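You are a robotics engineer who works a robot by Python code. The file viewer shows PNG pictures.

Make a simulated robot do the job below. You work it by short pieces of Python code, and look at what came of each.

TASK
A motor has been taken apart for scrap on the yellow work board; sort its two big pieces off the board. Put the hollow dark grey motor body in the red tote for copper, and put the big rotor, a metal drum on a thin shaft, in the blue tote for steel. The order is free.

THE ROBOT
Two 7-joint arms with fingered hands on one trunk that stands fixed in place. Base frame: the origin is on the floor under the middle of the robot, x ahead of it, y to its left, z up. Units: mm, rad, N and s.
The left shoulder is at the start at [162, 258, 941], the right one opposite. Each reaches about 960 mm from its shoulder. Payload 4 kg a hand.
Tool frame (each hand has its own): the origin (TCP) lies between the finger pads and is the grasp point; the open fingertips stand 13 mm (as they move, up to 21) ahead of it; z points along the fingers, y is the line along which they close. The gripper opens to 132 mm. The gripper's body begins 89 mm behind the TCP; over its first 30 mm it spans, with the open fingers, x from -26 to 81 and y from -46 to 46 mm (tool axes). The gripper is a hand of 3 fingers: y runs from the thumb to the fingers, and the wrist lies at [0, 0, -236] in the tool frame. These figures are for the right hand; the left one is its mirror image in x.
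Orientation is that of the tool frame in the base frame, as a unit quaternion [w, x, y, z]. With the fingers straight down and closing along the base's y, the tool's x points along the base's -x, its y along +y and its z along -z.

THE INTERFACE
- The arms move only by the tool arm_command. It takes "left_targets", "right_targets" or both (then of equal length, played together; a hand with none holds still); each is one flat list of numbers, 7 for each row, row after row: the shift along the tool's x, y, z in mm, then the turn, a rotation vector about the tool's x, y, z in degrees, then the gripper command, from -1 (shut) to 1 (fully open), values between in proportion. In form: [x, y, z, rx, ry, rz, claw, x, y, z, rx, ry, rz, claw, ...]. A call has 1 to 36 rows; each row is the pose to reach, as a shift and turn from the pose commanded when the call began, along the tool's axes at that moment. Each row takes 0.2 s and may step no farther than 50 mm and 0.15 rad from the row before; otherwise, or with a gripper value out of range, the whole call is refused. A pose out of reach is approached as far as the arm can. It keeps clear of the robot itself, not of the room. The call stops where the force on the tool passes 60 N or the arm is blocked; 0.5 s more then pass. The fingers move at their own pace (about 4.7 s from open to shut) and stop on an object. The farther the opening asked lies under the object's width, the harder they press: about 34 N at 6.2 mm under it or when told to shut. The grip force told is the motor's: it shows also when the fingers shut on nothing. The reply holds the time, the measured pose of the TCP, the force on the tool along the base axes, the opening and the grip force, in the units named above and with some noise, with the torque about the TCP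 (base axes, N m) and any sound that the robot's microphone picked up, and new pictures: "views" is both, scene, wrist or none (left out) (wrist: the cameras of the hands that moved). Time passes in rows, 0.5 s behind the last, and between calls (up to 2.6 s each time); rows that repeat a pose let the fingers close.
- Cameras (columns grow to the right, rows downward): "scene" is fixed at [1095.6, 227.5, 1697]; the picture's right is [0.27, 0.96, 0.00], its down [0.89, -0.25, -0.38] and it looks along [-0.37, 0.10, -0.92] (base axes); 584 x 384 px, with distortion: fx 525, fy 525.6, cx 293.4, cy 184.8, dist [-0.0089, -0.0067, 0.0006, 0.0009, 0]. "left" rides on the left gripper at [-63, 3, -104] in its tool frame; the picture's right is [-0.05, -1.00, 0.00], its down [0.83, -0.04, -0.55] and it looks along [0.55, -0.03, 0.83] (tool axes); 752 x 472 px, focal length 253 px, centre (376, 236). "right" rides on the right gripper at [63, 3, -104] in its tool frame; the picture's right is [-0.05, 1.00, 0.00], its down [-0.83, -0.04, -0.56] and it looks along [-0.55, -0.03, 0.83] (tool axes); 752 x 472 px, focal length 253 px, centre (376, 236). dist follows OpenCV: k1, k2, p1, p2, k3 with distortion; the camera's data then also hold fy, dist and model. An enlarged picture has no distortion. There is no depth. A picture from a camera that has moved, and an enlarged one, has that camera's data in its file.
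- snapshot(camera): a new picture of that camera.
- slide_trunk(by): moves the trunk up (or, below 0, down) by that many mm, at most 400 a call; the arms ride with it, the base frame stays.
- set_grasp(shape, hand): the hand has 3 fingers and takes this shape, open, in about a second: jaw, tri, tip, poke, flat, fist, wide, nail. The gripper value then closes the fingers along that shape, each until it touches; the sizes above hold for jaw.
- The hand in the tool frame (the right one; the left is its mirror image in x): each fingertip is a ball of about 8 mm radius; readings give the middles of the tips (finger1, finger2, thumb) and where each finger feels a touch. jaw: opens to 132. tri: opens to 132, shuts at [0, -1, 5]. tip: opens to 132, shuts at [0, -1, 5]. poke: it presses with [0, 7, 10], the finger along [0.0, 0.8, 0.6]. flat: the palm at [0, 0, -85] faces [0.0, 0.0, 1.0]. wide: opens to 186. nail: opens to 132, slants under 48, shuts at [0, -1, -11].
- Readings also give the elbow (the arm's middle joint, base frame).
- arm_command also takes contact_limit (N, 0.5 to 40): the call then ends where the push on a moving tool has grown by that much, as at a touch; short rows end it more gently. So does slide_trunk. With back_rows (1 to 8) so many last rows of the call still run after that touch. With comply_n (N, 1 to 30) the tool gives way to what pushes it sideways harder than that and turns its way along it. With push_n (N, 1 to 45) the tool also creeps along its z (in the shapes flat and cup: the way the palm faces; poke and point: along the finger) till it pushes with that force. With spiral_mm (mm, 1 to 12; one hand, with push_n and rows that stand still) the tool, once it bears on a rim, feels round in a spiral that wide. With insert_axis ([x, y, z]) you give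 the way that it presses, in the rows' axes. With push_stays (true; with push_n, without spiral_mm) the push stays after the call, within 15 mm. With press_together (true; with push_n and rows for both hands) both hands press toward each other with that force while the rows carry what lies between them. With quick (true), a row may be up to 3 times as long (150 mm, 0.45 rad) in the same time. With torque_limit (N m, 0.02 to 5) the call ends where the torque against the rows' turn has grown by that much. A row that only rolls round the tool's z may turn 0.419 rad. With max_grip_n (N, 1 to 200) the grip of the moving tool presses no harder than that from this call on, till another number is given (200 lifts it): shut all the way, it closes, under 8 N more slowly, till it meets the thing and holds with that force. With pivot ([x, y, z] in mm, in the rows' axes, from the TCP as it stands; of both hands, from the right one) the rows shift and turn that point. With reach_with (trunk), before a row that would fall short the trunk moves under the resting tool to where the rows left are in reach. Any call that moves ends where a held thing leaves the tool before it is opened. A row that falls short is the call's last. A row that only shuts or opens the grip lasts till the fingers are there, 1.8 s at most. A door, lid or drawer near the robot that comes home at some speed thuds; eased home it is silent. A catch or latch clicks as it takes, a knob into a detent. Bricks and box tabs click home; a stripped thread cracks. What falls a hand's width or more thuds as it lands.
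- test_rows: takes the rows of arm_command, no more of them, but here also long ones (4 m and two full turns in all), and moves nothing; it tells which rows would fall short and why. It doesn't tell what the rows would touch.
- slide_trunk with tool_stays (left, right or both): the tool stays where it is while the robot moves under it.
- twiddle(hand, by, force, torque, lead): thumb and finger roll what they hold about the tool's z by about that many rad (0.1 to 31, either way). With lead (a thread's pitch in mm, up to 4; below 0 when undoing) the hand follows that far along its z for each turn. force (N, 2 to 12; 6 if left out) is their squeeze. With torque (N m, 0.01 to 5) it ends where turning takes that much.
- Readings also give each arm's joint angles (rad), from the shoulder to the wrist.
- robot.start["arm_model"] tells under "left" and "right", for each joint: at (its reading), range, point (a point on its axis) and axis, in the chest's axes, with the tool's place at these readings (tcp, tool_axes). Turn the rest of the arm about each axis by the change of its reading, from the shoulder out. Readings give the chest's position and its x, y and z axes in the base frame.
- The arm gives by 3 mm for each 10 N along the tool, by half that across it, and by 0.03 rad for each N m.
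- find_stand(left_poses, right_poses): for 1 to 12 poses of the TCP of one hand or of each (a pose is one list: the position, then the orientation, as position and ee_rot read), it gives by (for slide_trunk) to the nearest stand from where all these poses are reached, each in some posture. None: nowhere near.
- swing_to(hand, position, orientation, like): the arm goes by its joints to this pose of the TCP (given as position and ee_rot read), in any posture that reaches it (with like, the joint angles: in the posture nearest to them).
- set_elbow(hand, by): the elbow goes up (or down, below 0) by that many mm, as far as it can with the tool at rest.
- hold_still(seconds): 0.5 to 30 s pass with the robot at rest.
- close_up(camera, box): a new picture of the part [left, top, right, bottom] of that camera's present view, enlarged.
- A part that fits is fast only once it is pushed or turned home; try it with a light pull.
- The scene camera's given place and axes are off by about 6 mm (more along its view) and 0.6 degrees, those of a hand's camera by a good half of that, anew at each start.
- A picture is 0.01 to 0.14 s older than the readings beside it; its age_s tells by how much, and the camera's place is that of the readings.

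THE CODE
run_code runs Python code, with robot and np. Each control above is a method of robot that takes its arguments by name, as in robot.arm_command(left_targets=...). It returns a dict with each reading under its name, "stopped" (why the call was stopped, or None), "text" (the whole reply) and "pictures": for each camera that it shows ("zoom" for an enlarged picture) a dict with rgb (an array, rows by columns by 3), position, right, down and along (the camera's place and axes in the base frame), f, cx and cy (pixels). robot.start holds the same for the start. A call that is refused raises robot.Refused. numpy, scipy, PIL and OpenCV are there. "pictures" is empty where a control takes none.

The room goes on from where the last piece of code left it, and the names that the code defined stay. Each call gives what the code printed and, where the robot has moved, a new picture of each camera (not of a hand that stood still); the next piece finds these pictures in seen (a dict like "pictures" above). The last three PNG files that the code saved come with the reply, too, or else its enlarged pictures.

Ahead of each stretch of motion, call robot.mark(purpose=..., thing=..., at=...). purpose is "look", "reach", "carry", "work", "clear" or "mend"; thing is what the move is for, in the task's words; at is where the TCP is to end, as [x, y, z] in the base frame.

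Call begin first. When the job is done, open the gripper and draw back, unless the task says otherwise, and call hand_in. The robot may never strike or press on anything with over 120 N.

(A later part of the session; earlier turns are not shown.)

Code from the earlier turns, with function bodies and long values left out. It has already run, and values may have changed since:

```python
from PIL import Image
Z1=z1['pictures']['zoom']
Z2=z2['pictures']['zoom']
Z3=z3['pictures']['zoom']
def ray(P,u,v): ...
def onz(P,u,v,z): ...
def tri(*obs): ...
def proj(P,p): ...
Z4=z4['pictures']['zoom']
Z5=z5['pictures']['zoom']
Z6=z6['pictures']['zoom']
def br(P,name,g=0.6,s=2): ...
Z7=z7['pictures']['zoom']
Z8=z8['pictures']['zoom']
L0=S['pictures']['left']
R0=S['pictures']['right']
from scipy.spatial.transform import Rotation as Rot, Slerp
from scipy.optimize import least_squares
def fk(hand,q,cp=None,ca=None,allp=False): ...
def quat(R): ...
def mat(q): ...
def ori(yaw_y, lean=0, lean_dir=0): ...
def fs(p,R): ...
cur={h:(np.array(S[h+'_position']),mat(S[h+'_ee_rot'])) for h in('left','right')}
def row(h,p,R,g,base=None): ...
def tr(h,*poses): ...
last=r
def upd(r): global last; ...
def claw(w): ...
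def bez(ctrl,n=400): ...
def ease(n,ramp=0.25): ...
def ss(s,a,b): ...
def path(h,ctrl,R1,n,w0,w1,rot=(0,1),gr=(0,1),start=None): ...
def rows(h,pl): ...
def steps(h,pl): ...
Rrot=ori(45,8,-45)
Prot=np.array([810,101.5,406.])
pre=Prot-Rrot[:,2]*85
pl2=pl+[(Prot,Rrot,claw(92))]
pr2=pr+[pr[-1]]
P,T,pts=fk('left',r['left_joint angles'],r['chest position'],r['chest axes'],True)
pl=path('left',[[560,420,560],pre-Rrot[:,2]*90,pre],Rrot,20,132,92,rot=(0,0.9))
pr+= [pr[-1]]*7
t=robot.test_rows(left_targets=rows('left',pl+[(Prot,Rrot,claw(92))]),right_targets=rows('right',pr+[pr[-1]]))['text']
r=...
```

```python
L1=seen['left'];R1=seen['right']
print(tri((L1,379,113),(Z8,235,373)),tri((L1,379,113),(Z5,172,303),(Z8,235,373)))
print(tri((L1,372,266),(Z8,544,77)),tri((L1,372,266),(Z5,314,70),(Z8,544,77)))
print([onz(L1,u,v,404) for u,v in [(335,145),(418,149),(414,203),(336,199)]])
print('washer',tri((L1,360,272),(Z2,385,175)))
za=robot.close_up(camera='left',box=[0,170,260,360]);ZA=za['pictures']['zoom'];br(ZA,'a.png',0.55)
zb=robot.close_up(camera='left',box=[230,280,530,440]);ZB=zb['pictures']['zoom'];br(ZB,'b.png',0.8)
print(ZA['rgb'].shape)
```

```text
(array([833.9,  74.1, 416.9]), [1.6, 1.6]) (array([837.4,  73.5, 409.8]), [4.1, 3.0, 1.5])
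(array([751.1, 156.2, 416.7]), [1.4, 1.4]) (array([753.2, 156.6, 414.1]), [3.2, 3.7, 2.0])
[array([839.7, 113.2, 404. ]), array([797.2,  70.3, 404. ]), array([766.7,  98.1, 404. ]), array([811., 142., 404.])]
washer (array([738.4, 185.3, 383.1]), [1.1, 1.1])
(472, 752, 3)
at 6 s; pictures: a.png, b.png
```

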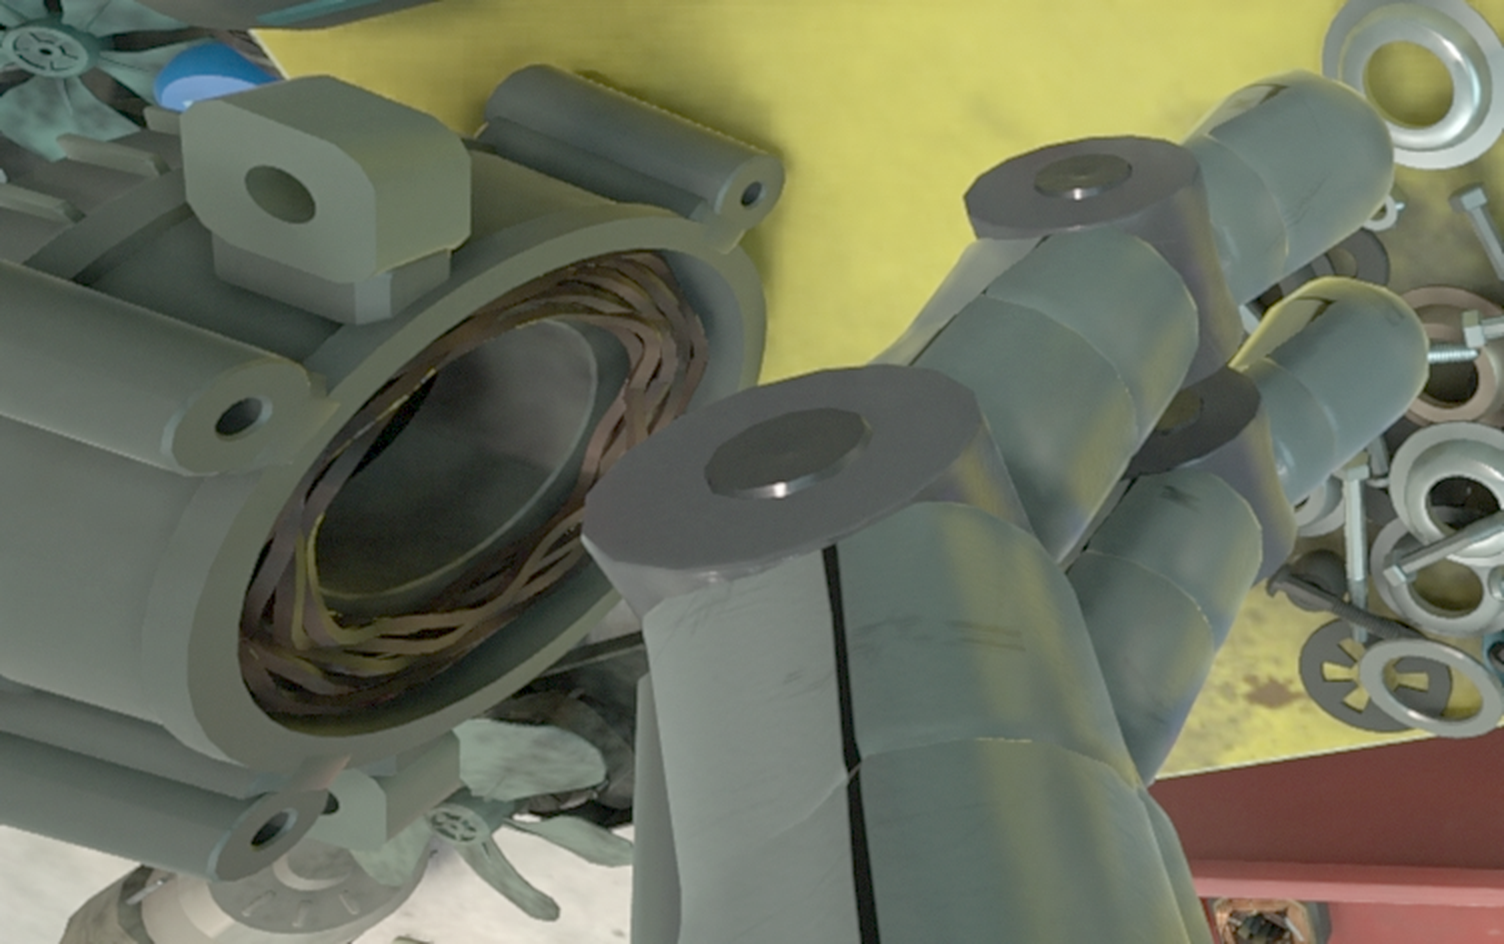

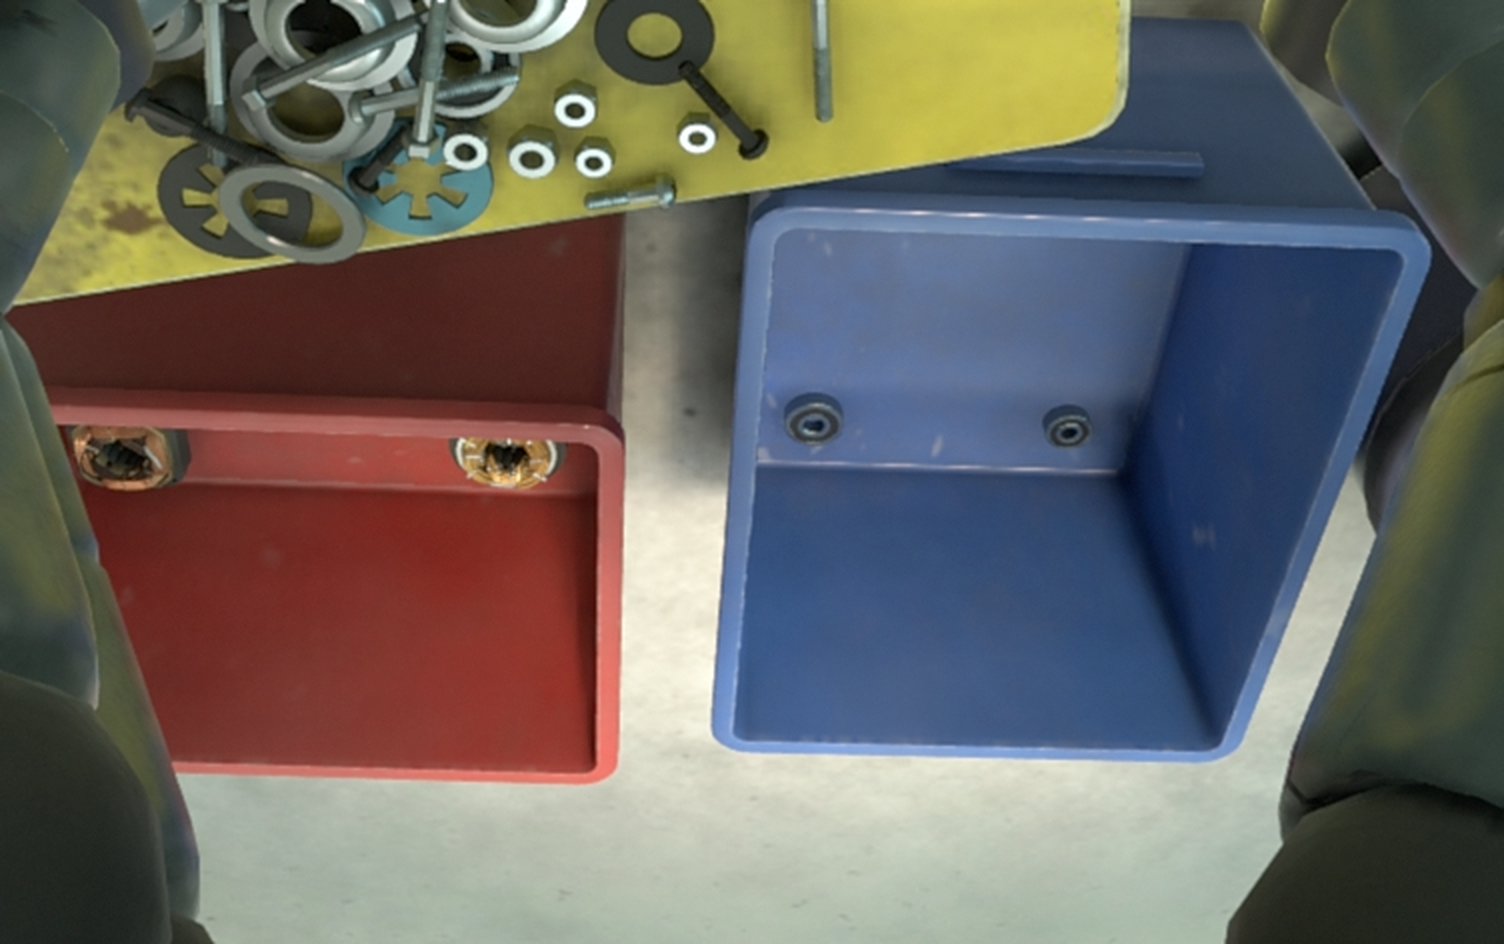

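```python
cam_of={}
for P in (Z1,Z3,Z4,Z5,Z7):cam_of[id(P)]=0
for P in (Z2,Z6,Z8,R0,R1):cam_of[id(P)]=1
for P in (L0,L1,ZA,ZB):cam_of[id(P)]=2
OBS={
'c1':[(Z1,180,43),(Z2,314,53),(ZB,560,63)],
'c2':[(Z1,83,262),(Z2,144,320),(R1,410,226)],
'c3':[(Z1,414,351),(Z2,462,446),(L1,13,117)],
'sdtip':[(Z1,219,262),(Z2,300,360),(L1,274,100)],
'long':[(Z5,314,70),(Z8,544,77),(L1,372,266)],
'short':[(Z5,172,303),(Z8,235,373),(L1,379,114),(R1,453,250)],
'cup':[(Z5,402,279),(Z8,556,335),(ZA,708,37)],
'washer':[(Z1,246,101),(Z2,385,175),(ZB,327,17)],
'washer2':[(Z5,377,189),(Z8,558,212),(L1,322.5,216.5)],
'bear':[(Z5,345,112),(Z8,553,104),(L1,352,242)],
'ear':[(Z7,147.5,263.5),(Z6,289.5,364.5),(ZA,140,97)],
'boss1':[(Z7,172,200),(Z6,361,358.5),(ZA,121.5,208)],
'boss2':[(Z7,346,69),(ZA,137,413.5)],
'bossL':[(Z6,277,212),(ZA,376,97)],
'bb1':[(Z3,173,116),(L0,434,200),(ZB,534,214.5)],
'bb2':[(Z3,251,155),(L0,397,156),(ZB,406,211.5)],
'bb3':[(Z3,110,235),(L0,518,126)],
'st1':[(Z3,352,192),(L0,334,93),(ZB,253,229)],
'st2':[(Z3,319,247),(L0,380,46)],
'st3':[(Z3,482,247),(ZB,61,228)],
'B1':[(Z3,157,31),(L0,442,260),(ZB,615,378)],
'B2':[(Z3,299,97),(L0,362,178),(ZB,358,373)],
'B3':[(Z3,186,284),(L0,556,8),(ZB,381,106)],
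'B4':[(Z3,36,202),(L0,613,153),(ZB,712,114)],
'R1':[(Z3,343,99),(L0,326,167),(ZB,305,388)],
'R2':[(Z3,263,232),(L0,449,49),(ZB,309,211)],
}
def corr(P,e):
    M=np.c_[P['right'],P['down'],P['along']];Q=dict(P)
    Q['position']=P['position']+M@e[:3];M2=M@Rot.from_rotvec(np.radians(e[3:])).as_matrix()
    Q['right'],Q['down'],Q['along']=M2.T;return Q
names=list(OBS);x0=np.r_[np.zeros(18),np.concatenate([tri(*OBS[n])[0] for n in names])]
sig=np.array([3.5,3.5,6,.35,.35,.35]+[2,2,3,.2,.2,.2]*2)
def res(x):
    out=list(x[:18]/sig)
    for i,n in enumerate(names):
        p=x[18+3*i:21+3*i]
        for P,u,v in OBS[n]:
            c=cam_of[id(P)];o,d=ray(corr(P,x[6*c:6*c+6]),u,v);q=p-o
            out+=list((q-d*(q@d))/(0.7 if p[2]>300 and n[0]!='c' else 2.0))
    return np.array(out)
sol=least_squares(res,x0,loss='soft_l1');E=sol.x[:18].reshape(3,6)
np.set_printoptions(precision=2);print(E,sol.cost);np.set_printoptions(precision=1)
PT={n:sol.x[18+3*i:21+3*i] for i,n in enumerate(names)}
for n in names:print(n,PT[n])
zr=(PT['long'][2]+PT['short'][2])/2
d=[onz(corr(Z5,E[0]),u,v,zr) for u,v in [(194,147),(304,209),(254,298),(142,232)]];print(d,np.mean(d,0))
```

```text
[[ 1.22 -2.27  4.19 -0.14 -0.16 -0.33]
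 [-0.29  1.43  0.8  -0.08 -0.01  0.15]
 [-1.63 -9.09 -1.94 -0.49 -0.05 -0.07]] 28.952359216598715
c1 [658.9 130.4 377.4]
c2 [859.4 -12.3 373.5]
c3 [1031.1  289.3  374.9]
sdtip [898.4 122.4 391. ]
long [756.  155.8 410.4]
short [841.3  72.  408.4]
cup [852.7 170.7 377.6]
washer [742.2 185.5 377.8]
washer2 [810.4 168.8 377.2]
bear [773.9 163.7 384.3]
ear [936.  257.8 446.3]
boss1 [918.6 271.8 462.6]
boss2 [890.6 345.  462.9]
bossL [917.8 271.3 385.5]
bb1 [155.3 390.8   9. ]
bb2 [276.7 510.4  12.8]
bb3 [361.3 220.5   3.7]
st1 [409.6 661.7  37. ]
st2 [498.3 569.   45.8]
st3 [571.8 851.6  31.1]
B1 [ 74.8 388.1 179.8]
B2 [277.6 592.4 182.7]
B3 [550.5 318.4 177.5]
B4 [350.4 113.9 177. ]
R1 [295.  663.8 178.7]
R2 [494.4 461.6 171.2]
[array([776.8,  95.7, 409.4]), array([816.8, 137.1, 409.4]), array([849. , 107.5, 409.4]), array([807.7,  65.8, 409.4])] [812.6 101.5 409.4]
at 6 s; pictures: none, as the robot has not moved
```

```python
from PIL import ImageDraw
print(L1['position'],ZA['position'],cur['left'][0]+cur['left'][1]@[-63,3,-104])
zc=robot.close_up(camera='left',box=[220,100,540,300]);ZC=zc['pictures']['zoom']
def overlay(P,pts,name,e=None,g=0.7):
    a=(255*(P['rgb']/255.)**g).astype(np.uint8);im=Image.fromarray(a);im=im.resize((im.width*2,im.height*2),Image.LANCZOS);D=ImageDraw.Draw(im)
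    for Q,c in ((P,'red'),)+(((corr(P,e),'cyan'),) if e is not None else ()):
        for p,rad in pts:
            v=np.array(p)-Q['position'];v/=np.linalg.norm(v);a1=np.cross(v,[0.1,0.2,1]);a1/=np.linalg.norm(a1);a2=np.cross(v,a1)
            t=np.linspace(0,2*np.pi,30)[:,None];uv=proj(Q,p+rad*(np.cos(t)*a1+np.sin(t)*a2))*2
            D.line([tuple(x) for x in uv],fill=c,width=1)
    im.save(name)
p,R=cur['left']
overlay(ZC,[(p+R@t,8) for t in last['left_fingertips']]+[(PT['long'],4),(PT['short'],4)],'a.png',E[2])
zd=robot.close_up(camera='right',box=[190,120,590,370]);ZD=zd['pictures']['zoom']
p2,R2=cur['right']
overlay(ZD,[(p2+R2@t,8) for t in last['right_fingertips']]+[(p+R@t,8) for t in last['left_fingertips']],'b.png',E[1])
ze=robot.close_up(camera='scene',box=[160,240,280,320]);ZE=ze['pictures']['zoom']
overlay(ZE,[(p+R@t,8) for t in last['left_fingertips']],'c.png',E[0])
```

```text
[835.7  77.3 597.8] [835.7  77.3 597.8] [835.5  77.2 598.4]
at 6 s; pictures: a.png, b.png, c.png
```

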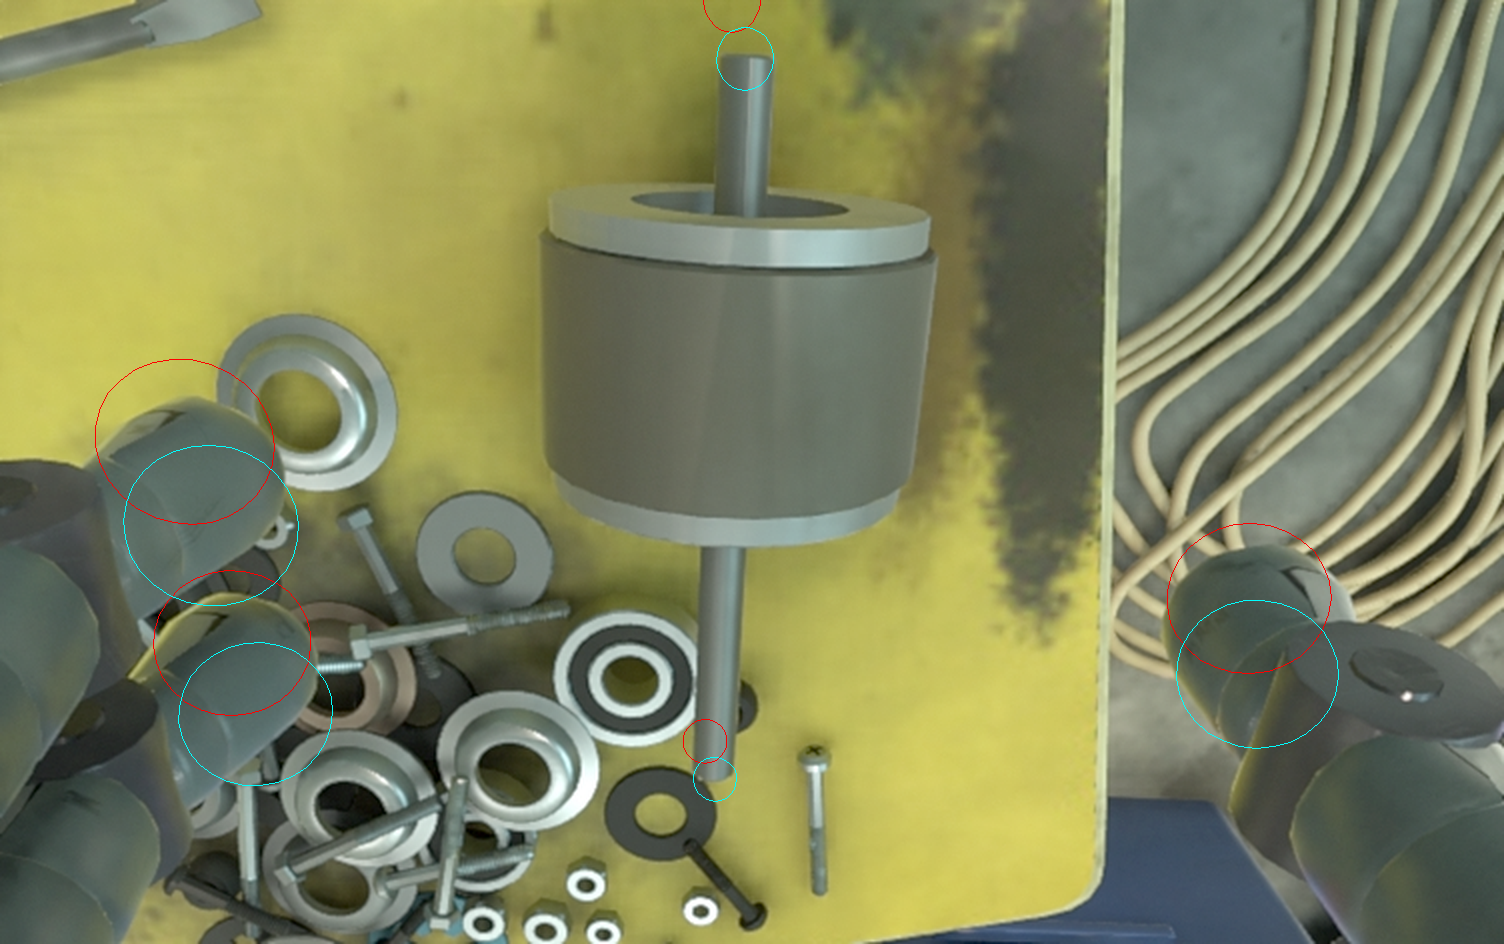

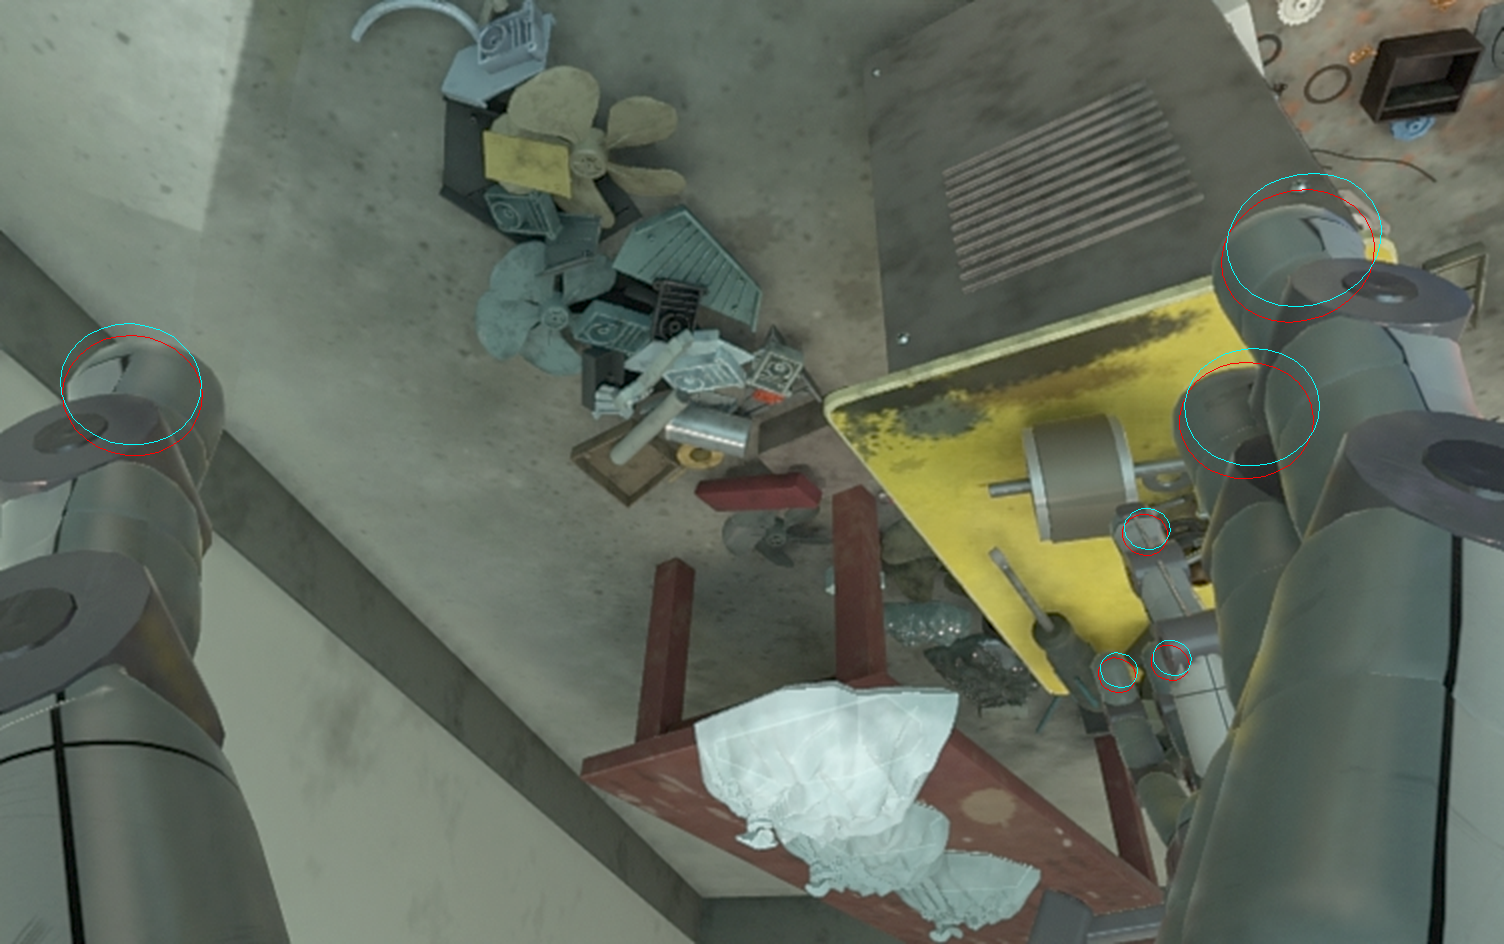

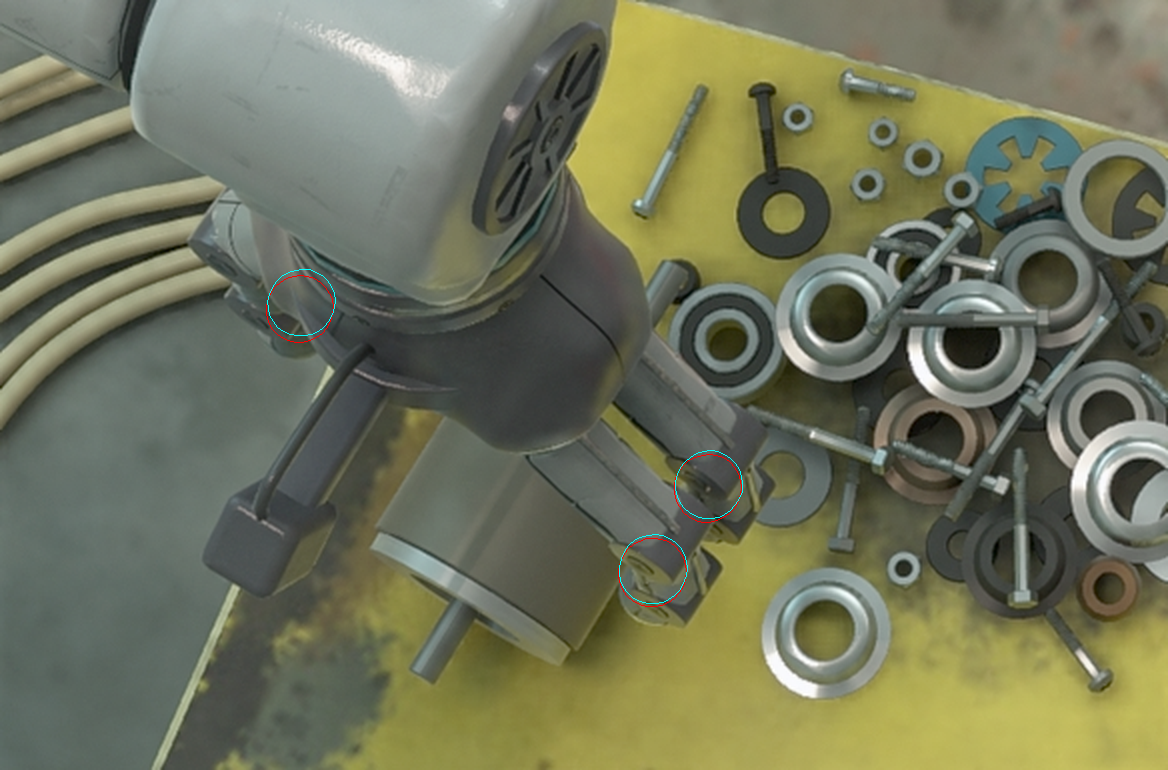

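```python
cam_of[id(ZC)]=2;cam_of[id(ZD)]=1;cam_of[id(ZE)]=0
lt=[p+R@t for t in last['left_fingertips']];rt=[p2+R2@t for t in last['right_fingertips']]
KN=[(ZC,94,237.5,lt[0]),(ZC,119,331,lt[1]),(ZC,627.5,310,lt[2]),(ZE,327.5,295,lt[0]),(ZE,148.5,163,lt[2]),(ZD,558.5,335.5,lt[0]),(ZD,570,265,lt[2]),(ZD,70,202.5,rt[2]),(ZD,646,135,rt[0]),(ZD,621.5,214,rt[1])]
def res2(x):
    out=list(res(x))
    for P,u,v,pp in KN:
        c=cam_of[id(P)];o,d=ray(corr(P,x[6*c:6*c+6]),u,v);q=pp-o;out+=list((q-d*(q@d))/0.7)
    return np.array(out)
sol=least_squares(res2,sol.x,loss='soft_l1');E=sol.x[:18].reshape(3,6)
np.set_printoptions(precision=2);print(E,sol.cost);np.set_printoptions(precision=1)
PT={n:sol.x[18+3*i:21+3*i] for i,n in enumerate(names)}
for n in names:print(n,PT[n])
zr=(PT['long'][2]+PT['short'][2])/2
d=[onz(corr(Z5,E[0]),u,v,zr) for u,v in [(194,147),(304,209),(254,298),(142,232)]];print(d,np.mean(d,0))
d=[onz(corr(ZC,E[2]),u/2,v/2,zr) for u,v in [(550,194),(931,217),(900,495),(553,478)]];print(d,np.mean(d,0))
```

```text
[[ 1.06 -5.62 11.37 -0.13 -0.21 -0.35]
 [-0.73 -1.5  -1.14 -0.18  0.2   0.31]
 [ 0.03 -3.8  -2.03 -0.34 -0.02 -0.14]] 42.39895316413724
c1 [655.8 131.5 380.8]
c2 [855.5 -11.2 373.9]
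c3 [1025.4  289.4  379.2]
sdtip [893.7 123.6 394.6]
long [752.2 156.7 413.7]
short [837.1  73.2 409.8]
cup [848.3 171.6 381.4]
washer [738.5 186.2 381.3]
washer2 [806.3 169.7 380.8]
bear [770.  164.6 387.8]
ear [931.  258.1 449.8]
boss1 [913.7 271.9 466. ]
boss2 [885.7 344.8 465.9]
bossL [912.8 271.2 389.8]
bb1 [153.8 389.5  12.2]
bb2 [274.5 508.9  15.8]
bb3 [359.7 220.5   9.5]
st1 [406.8 659.8  39.8]
st2 [495.5 567.3  50. ]
st3 [568.3 848.3  34.7]
B1 [ 73.4 386.7 182.4]
B2 [274.7 590.7 184.8]
B3 [547.8 317.8 181.6]
B4 [348.8 114.  181.1]
R1 [292.  662.  180.5]
R2 [491.6 460.3 174.6]
[array([772.6,  96.9, 411.7]), array([812.4, 138.1, 411.7]), array([844.4, 108.7, 411.7]), array([803.4,  67.2, 411.7])] [808.2 102.7 411.7]
[array([843. , 106.9, 411.7]), array([802.9,  67.1, 411.7]), array([771.9,  97.6, 411.7]), array([812.2, 138. , 411.7])] [807.5 102.4 411.7]
at 6 s; pictures: none, as the robot has not moved
```

```python
Prot=np.array([808,102.5,407.])
robot.mark(purpose='reach',thing='big rotor',at=[float(x) for x in Prot])
pl=path('left',[Prot],Rrot,7,92,80)
pl+=[(Prot,Rrot,-1.0)]
r=robot.arm_command(left_targets=rows('left',pl));upd(r);print(r['text'])
```

```text
clock: 10.5
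left_position: [809.1, 101.2, 406.8]
left_ee_rot: [0.065, 0.382, 0.922, -0.027]
left_contact_force: [0.1, 0.2, -1.2]
left_torque: [0.03, 0.02, 0.0]
left_width: 51.5
left_grasp_force: 33.5
left_shape: jaw
left_fingertips: [[-11.9, 33.0, 5.5], [11.1, 32.9, 4.9], [-0.2, -34.2, 3.8]]
left_touch: [[-11.8, 29.4, 4.2], [10.8, 27.6, 5.0], [0.4, -28.5, 3.0]]
left_joint angles: [1.361, 0.164, -0.965, 1.049, 0.744, -1.372, 1.456]
left_elbow: [440.0, 288.0, 691.4]
right_position: [640.3, -171.1, 628.7]
right_ee_rot: [0.131, -0.256, 0.958, -0.012]
right_contact_force: [-0.5, -0.6, -0.5]
right_torque: [0.01, 0.01, 0.0]
right_width: 131.8
right_grasp_force: 0.0
right_shape: jaw
right_fingertips: [[11.7, 74.2, 5.3], [-12.4, 74.4, 5.4], [0.4, -75.3, 3.9]]
right_joint angles: [1.653, 0.929, -1.29, 2.285, 1.065, -1.559, -0.801]
right_elbow: [385.0, -510.7, 812.8]
left joints allow a turn about the tool's z of: [4.538, -1.92]
trunk travel left (down, up): [0.0, 461.0]
chest position: [148.5, -0.2, 927.6]
chest axes: [[0.8547, 0.0004, -0.5191], [0.0, 1.0, 0.0008], [0.5191, -0.0006, 0.8547]]
at 11 s; pictures: scene, left
```

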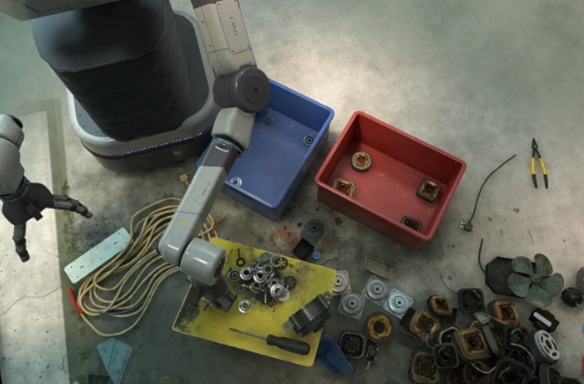

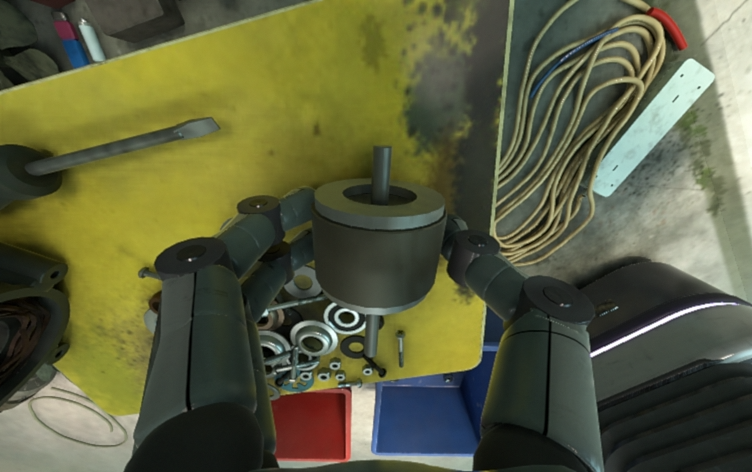

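```python
Pb=np.array([325,345,62.])
pl=path('left',[[809,101,540],[720,140,560],[330,340,560],[325,345,380],Pb],Rrot,28,0,0)
print(steps('left',pl));print(np.array([a[0] for a in pl]))
t=robot.test_rows(left_targets=rows('left',pl+[(Pb-[0,0,40],Rrot,-1)]))['text'];print(t)
if t.startswith('every row'):
    robot.mark(purpose='carry',thing='big rotor',at=[325,345,34])
    r=robot.arm_command(left_targets=rows('left',pl));upd(r);print(r['text'])
```

```text
(np.float64(41.5), 0.0)
[[809.  101.2 413.9]
 [808.1 101.6 426.9]
 [804.8 103.1 445.5]
 [795.7 107.3 468.1]
 [776.8 116.3 490.5]
 [747.9 130.3 508. ]
 [712.1 147.9 519.1]
 [675.2 166.1 524.1]
 [638.1 184.6 524.6]
 [601.2 203.1 521.5]
 [564.6 221.5 514.8]
 [528.8 239.7 504.5]
 [494.1 257.3 490.5]
 [460.9 274.2 472.2]
 [430.2 290.  449.4]
 [402.7 304.2 421.8]
 [379.5 316.2 389.7]
 [361.  325.8 353.9]
 [347.2 333.  315.5]
 [337.7 338.1 275.5]
 [331.5 341.4 234.6]
 [327.8 343.4 193.4]
 [326.1 344.4 156.7]
 [325.3 344.8 126. ]
 [325.1 344.9 101.1]
 [325.  345.   82.1]
 [325.  345.   69.1]
 [325.  345.   62. ]]
every row is in reach
left fingertips at the last pose, as now bent (base frame): [[360.0, 360.0, 18.0], [343.0, 376.0, 14.0], [303.0, 320.0, 17.0]]
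clock: 17.2
left_position: [326.2, 344.3, 62.6]
left_ee_rot: [0.066, 0.381, 0.922, -0.028]
left_contact_force: [-0.4, -0.3, -7.1]
left_torque: [-0.05, 0.0, -0.02]
left_width: 51.5
left_grasp_force: 34.2
left_shape: jaw
left_fingertips: [[-11.9, 33.0, 5.5], [11.1, 32.9, 4.9], [-0.2, -34.2, 3.8]]
left_touch: [[-12.7, 30.6, 4.2], [11.7, 28.6, 5.5], [-0.1, -29.3, 3.5]]
left_joint angles: [0.276, 0.635, -0.885, 1.222, 0.3, -0.433, 1.559]
left_elbow: [121.7, 440.5, 627.3]
right_position: [640.3, -170.3, 628.6]
right_ee_rot: [0.131, -0.256, 0.958, -0.012]
right_contact_force: [-0.3, -0.4, 0.0]
right_torque: [0.02, 0.01, 0.01]
right_width: 131.8
right_grasp_force: 0.2
right_shape: jaw
right_fingertips: [[11.7, 74.2, 5.3], [-12.4, 74.4, 5.4], [0.4, -75.3, 3.9]]
right_joint angles: [1.651, 0.927, -1.292, 2.276, 1.063, -1.555, -0.805]
right_elbow: [386.1, -513.1, 818.3]
left joints allow a turn about the tool's z of: [6.283, -2.618]
trunk travel left (down, up): [0.0, 461.0]
chest position: [146.2, 0.9, 929.6]
chest axes: [[0.8567, -0.0003, -0.5158], [0.0, 1.0, -0.0006], [0.5158, 0.0005, 0.8567]]
at 17 s; pictures: scene, left
```

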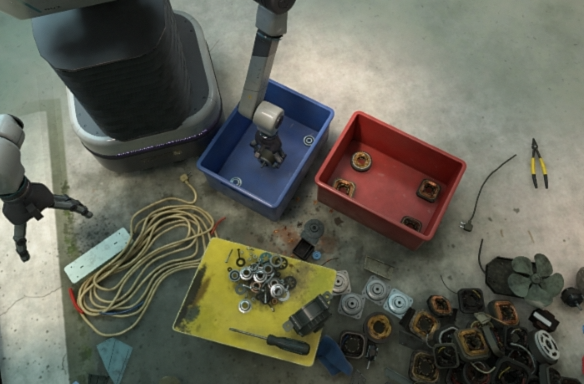

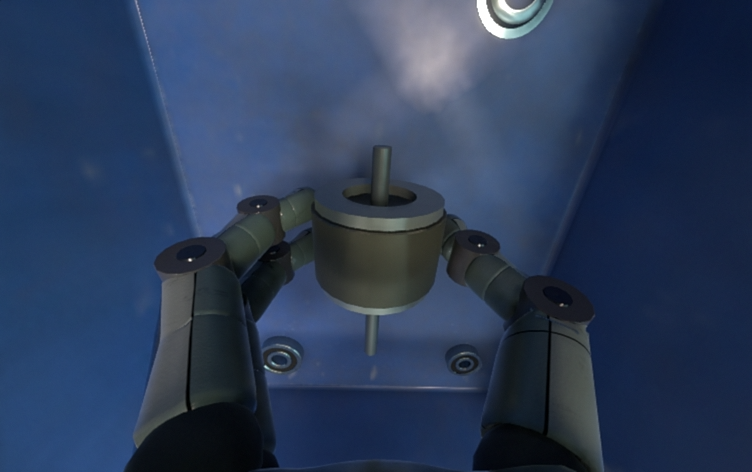

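```python
p0,R0c=cur['left']
pl=[(p0-[0,0,d],R0c,-1.0) for d in (5,10,15,20,24,27,29,31,33,35,37,39)]
r=robot.arm_command(left_targets=rows('left',pl),contact_limit=5,views='none');upd(r);print(r['stopped']);print(r['text'][:700])
```

```text
stopped in row 9 (left hand): the force on the tool changed by as much as was asked; the commanded pose now lies on the row's line, as far along as the tool got
clock: 19.5
left_position: [327.2, 344.5, 32.3]
left_ee_rot: [0.066, 0.382, 0.921, -0.029]
left_contact_force: [0.3, -0.5, -6.7]
left_torque: [-0.02, 0.0, 0.02]
left_width: 51.5
left_grasp_force: 34.1
left_shape: jaw
left_fingertips: [[-11.9, 33.0, 5.5], [11.1, 32.9, 4.9], [-0.2, -34.2, 3.8]]
left_touch: [[-12.0, 30.0, 3.9], [10.8, 28.0, 4.9], [0.0, -28.6, 1.7]]
left_joint angles: [0.34, 0.55, -0.916, 1.047, 0.346, -0.361, 1.497]
left_elbow: [132.9, 413.0, 610.2]
right_position: [640.2, -170.3, 628.8]
right_ee_rot: [0.131, -0.256, 0.958, -0.012]
right_contact_force: [0.8, 0.3, 0.8]
right_torque: [0.0, 0.04, 0.0]
right_width: 131.8
right_grasp_force: 0.0
right_shape: jaw
right_fingertips: [[1
at 20 s; pictures: scene, left
```

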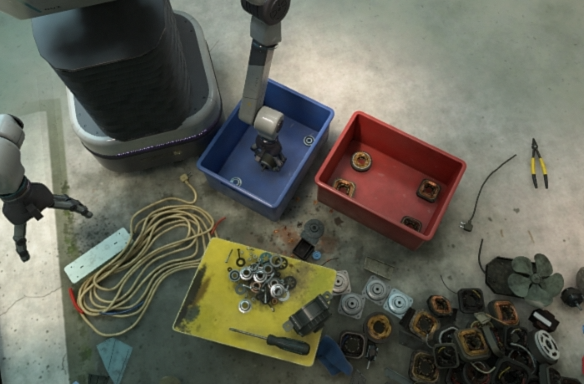

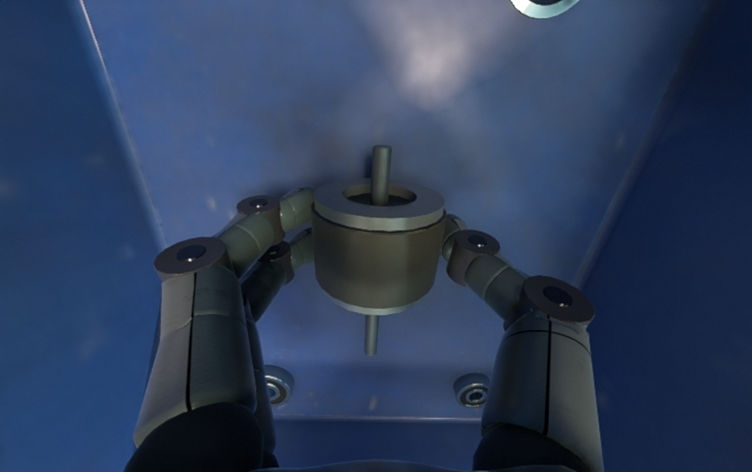

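```python
C0=np.array([899.3,308,427.5]);th=np.radians(21);A=np.array([np.cos(th),np.sin(th),0]);B=np.array([-A[1],A[0],0]);U=np.array([0,0,1.])
def circ(P,e,cs,name,g=0.55):
    a=(255*(P['rgb']/255.)**g).astype(np.uint8);im=Image.fromarray(a);im=im.resize((im.width*2,im.height*2),Image.LANCZOS);D=ImageDraw.Draw(im);Q=corr(P,e)
    t=np.linspace(0,2*np.pi,90)[:,None]
    for ax,rad,c in cs:
        uv=proj(Q,C0+A*ax+rad*(np.cos(t)*B+np.sin(t)*U))*2;D.line([tuple(x) for x in uv],fill=c,width=1)
    im.save(name)
cs=[(0,47,'red'),(0,41,'orange'),(10,23,'cyan'),(35,47,'red'),(50,45,'lime'),(53,40,'yellow'),(60,16,'magenta')]
circ(Z7,E[0],cs,'a.png');circ(ZA,E[2],cs,'b.png');circ(Z6,E[1],cs,'c.png')
```

```text
at 20 s; pictures: a.png, b.png, c.png
```

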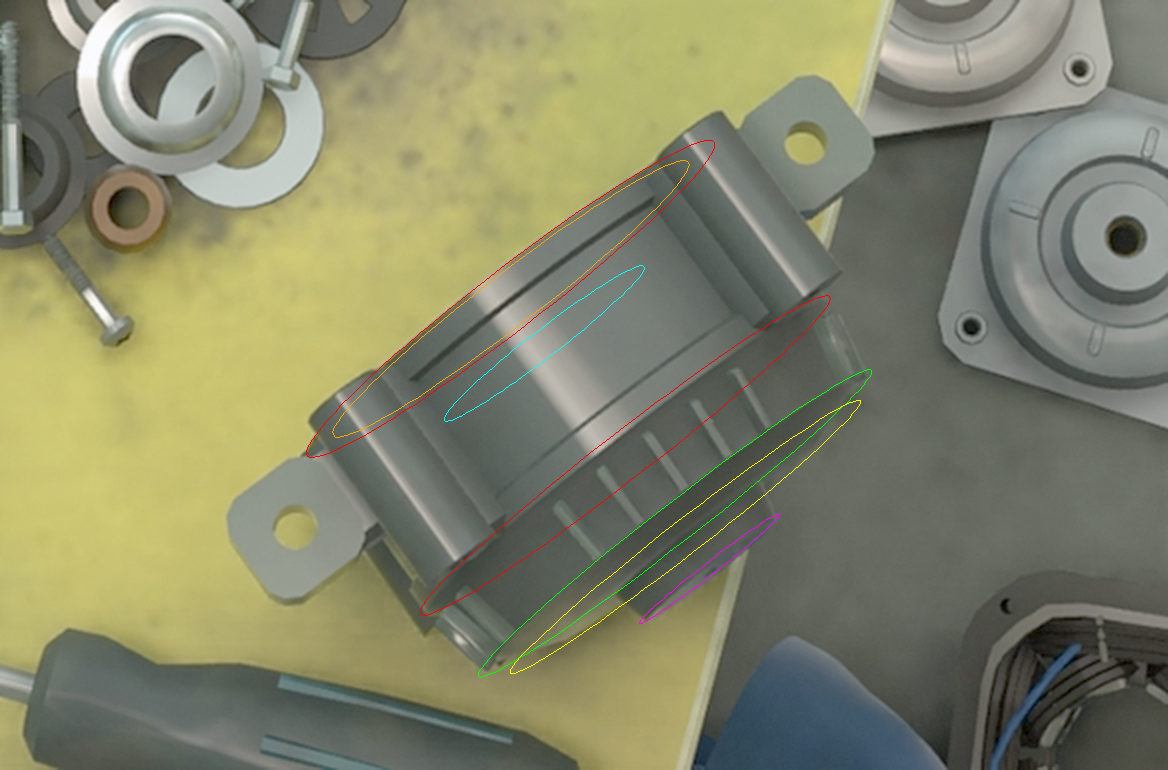

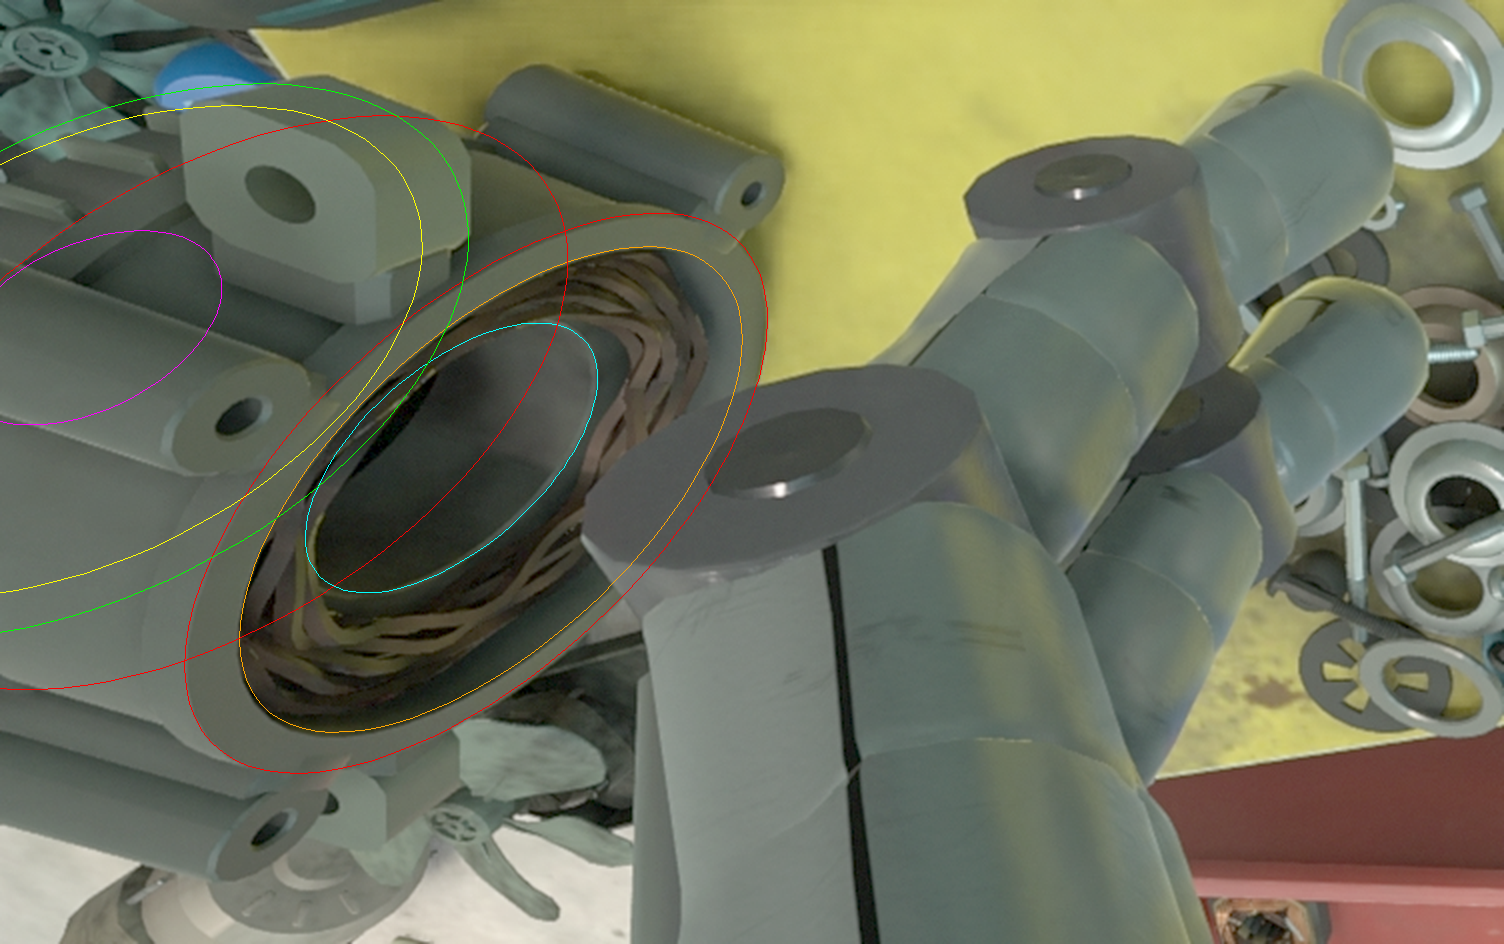

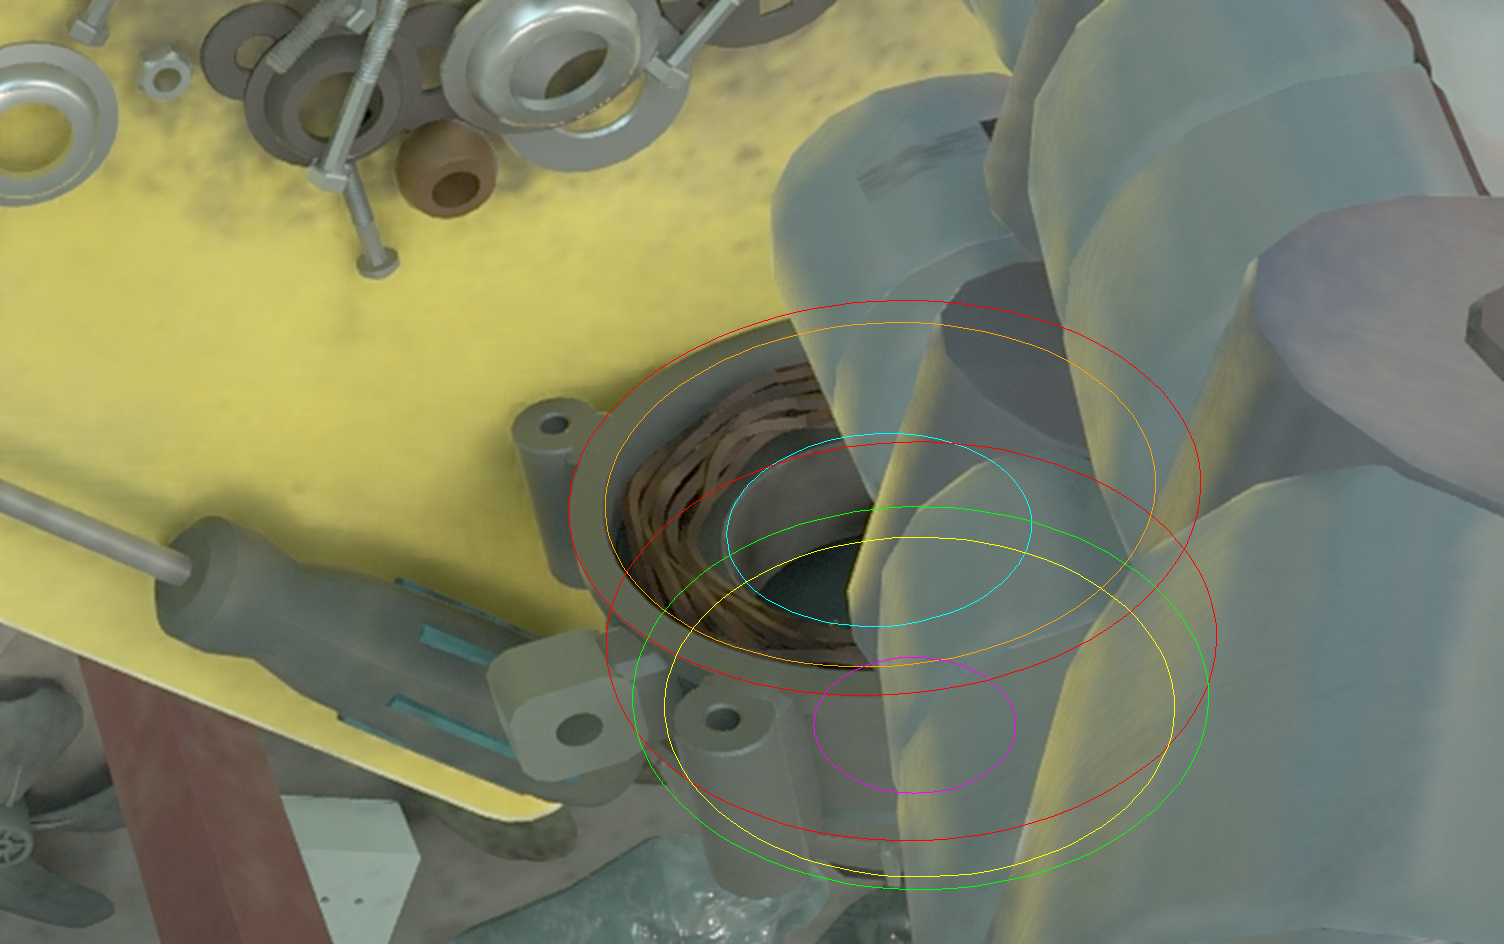

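```python
CT=dict(position=np.array([-63,3,-104.]),right=np.array([-0.053,-0.9986,0]),down=np.array([0.831,-0.044,-0.5545]),along=np.array([0.5537,-0.03,0.832]),f=253,cx=376,cy=236);CT=corr(CT,E[2])
def onx(u,v,x):
    o,d=ray(CT,u,v);return o+d*(x-o[0])/d[0]
print('132',onx(565,299,-11),onx(546,243,-9),onx(168,262,-23),onx(194,205,-21))
print('92',onx(583,308,-11),onx(516,244,-9),onx(158,262,-23),onx(218,206,-21))
print('51',onx(557,296,-11),onx(478,242,-9),onx(190,254,-23),onx(258,203,-21))
P,T,pts=fk('left',last['left_joint angles'],last['chest position'],last['chest axes'],True);print(P,last['left_position'],pts[1]);SH=pts[1]
for lean in (10,15,18,20,25,30,45):
  for up in (15,25,35):
    Rm=ori(21,lean,21);pm=C0+A*24+U*up
    print(lean,up,round(np.linalg.norm(pm-236*Rm[:,2]-SH),1),end=' | ')
  print()
Zs=corr(Z3,E[0])
RR=[onz(Zs,u,v,180) for u,v in [(343,99),(553,198),(480,346),(263,232)]];print(RR)
ST=[onz(Zs,u,v,36) for u,v in [(352,192),(319,247),(481,248),(448,318)]];print(ST)
zf=robot.close_up(camera='scene',box=[305,105,475,255]);ZF=zf['pictures']['zoom'];br(ZF,'a.png',0.8)
```

```text
132 [-11.  -58.  -49.9] [ -9.  -71.9 -16.5] [-23.   53.7 -54.1] [-21.   67.9 -20.1]
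92 [-11.  -61.4 -53.2] [ -9.  -58.2 -18.2] [-23.   56.1 -54.2] [-21.   59.2 -20. ]
51 [-11.  -56.2 -48.8] [ -9.  -42.2 -18.1] [-23.   50.4 -50.6] [-21.   46.1 -16. ]
[325.6 343.9  37. ] [327.2, 344.5, 32.3] [175.2 257.  911.5]
10 15 748.1 | 10 25 745.0 | 10 35 742.0 | 
15 15 731.4 | 15 25 728.2 | 15 35 725.0 | 
18 15 721.9 | 18 25 718.6 | 18 35 715.4 | 
20 15 715.9 | 20 25 712.5 | 20 35 709.3 | 
25 15 701.8 | 25 25 698.3 | 25 35 694.8 | 
30 15 689.4 | 30 25 685.6 | 30 35 682.0 | 
45 15 663.5 | 45 25 659.0 | 45 35 654.6 | 
[array([292.8, 662.5, 180. ]), array([561.4, 937.4, 180. ]), array([766.1, 731.8, 180. ]), array([493.6, 461.5, 180. ])]
[array([404.4, 660.1,  36. ]), array([490.7, 570.7,  36. ]), array([568. , 845.3,  36. ]), array([674.3, 744.5,  36. ])]
at 20 s; pictures: a.png
```

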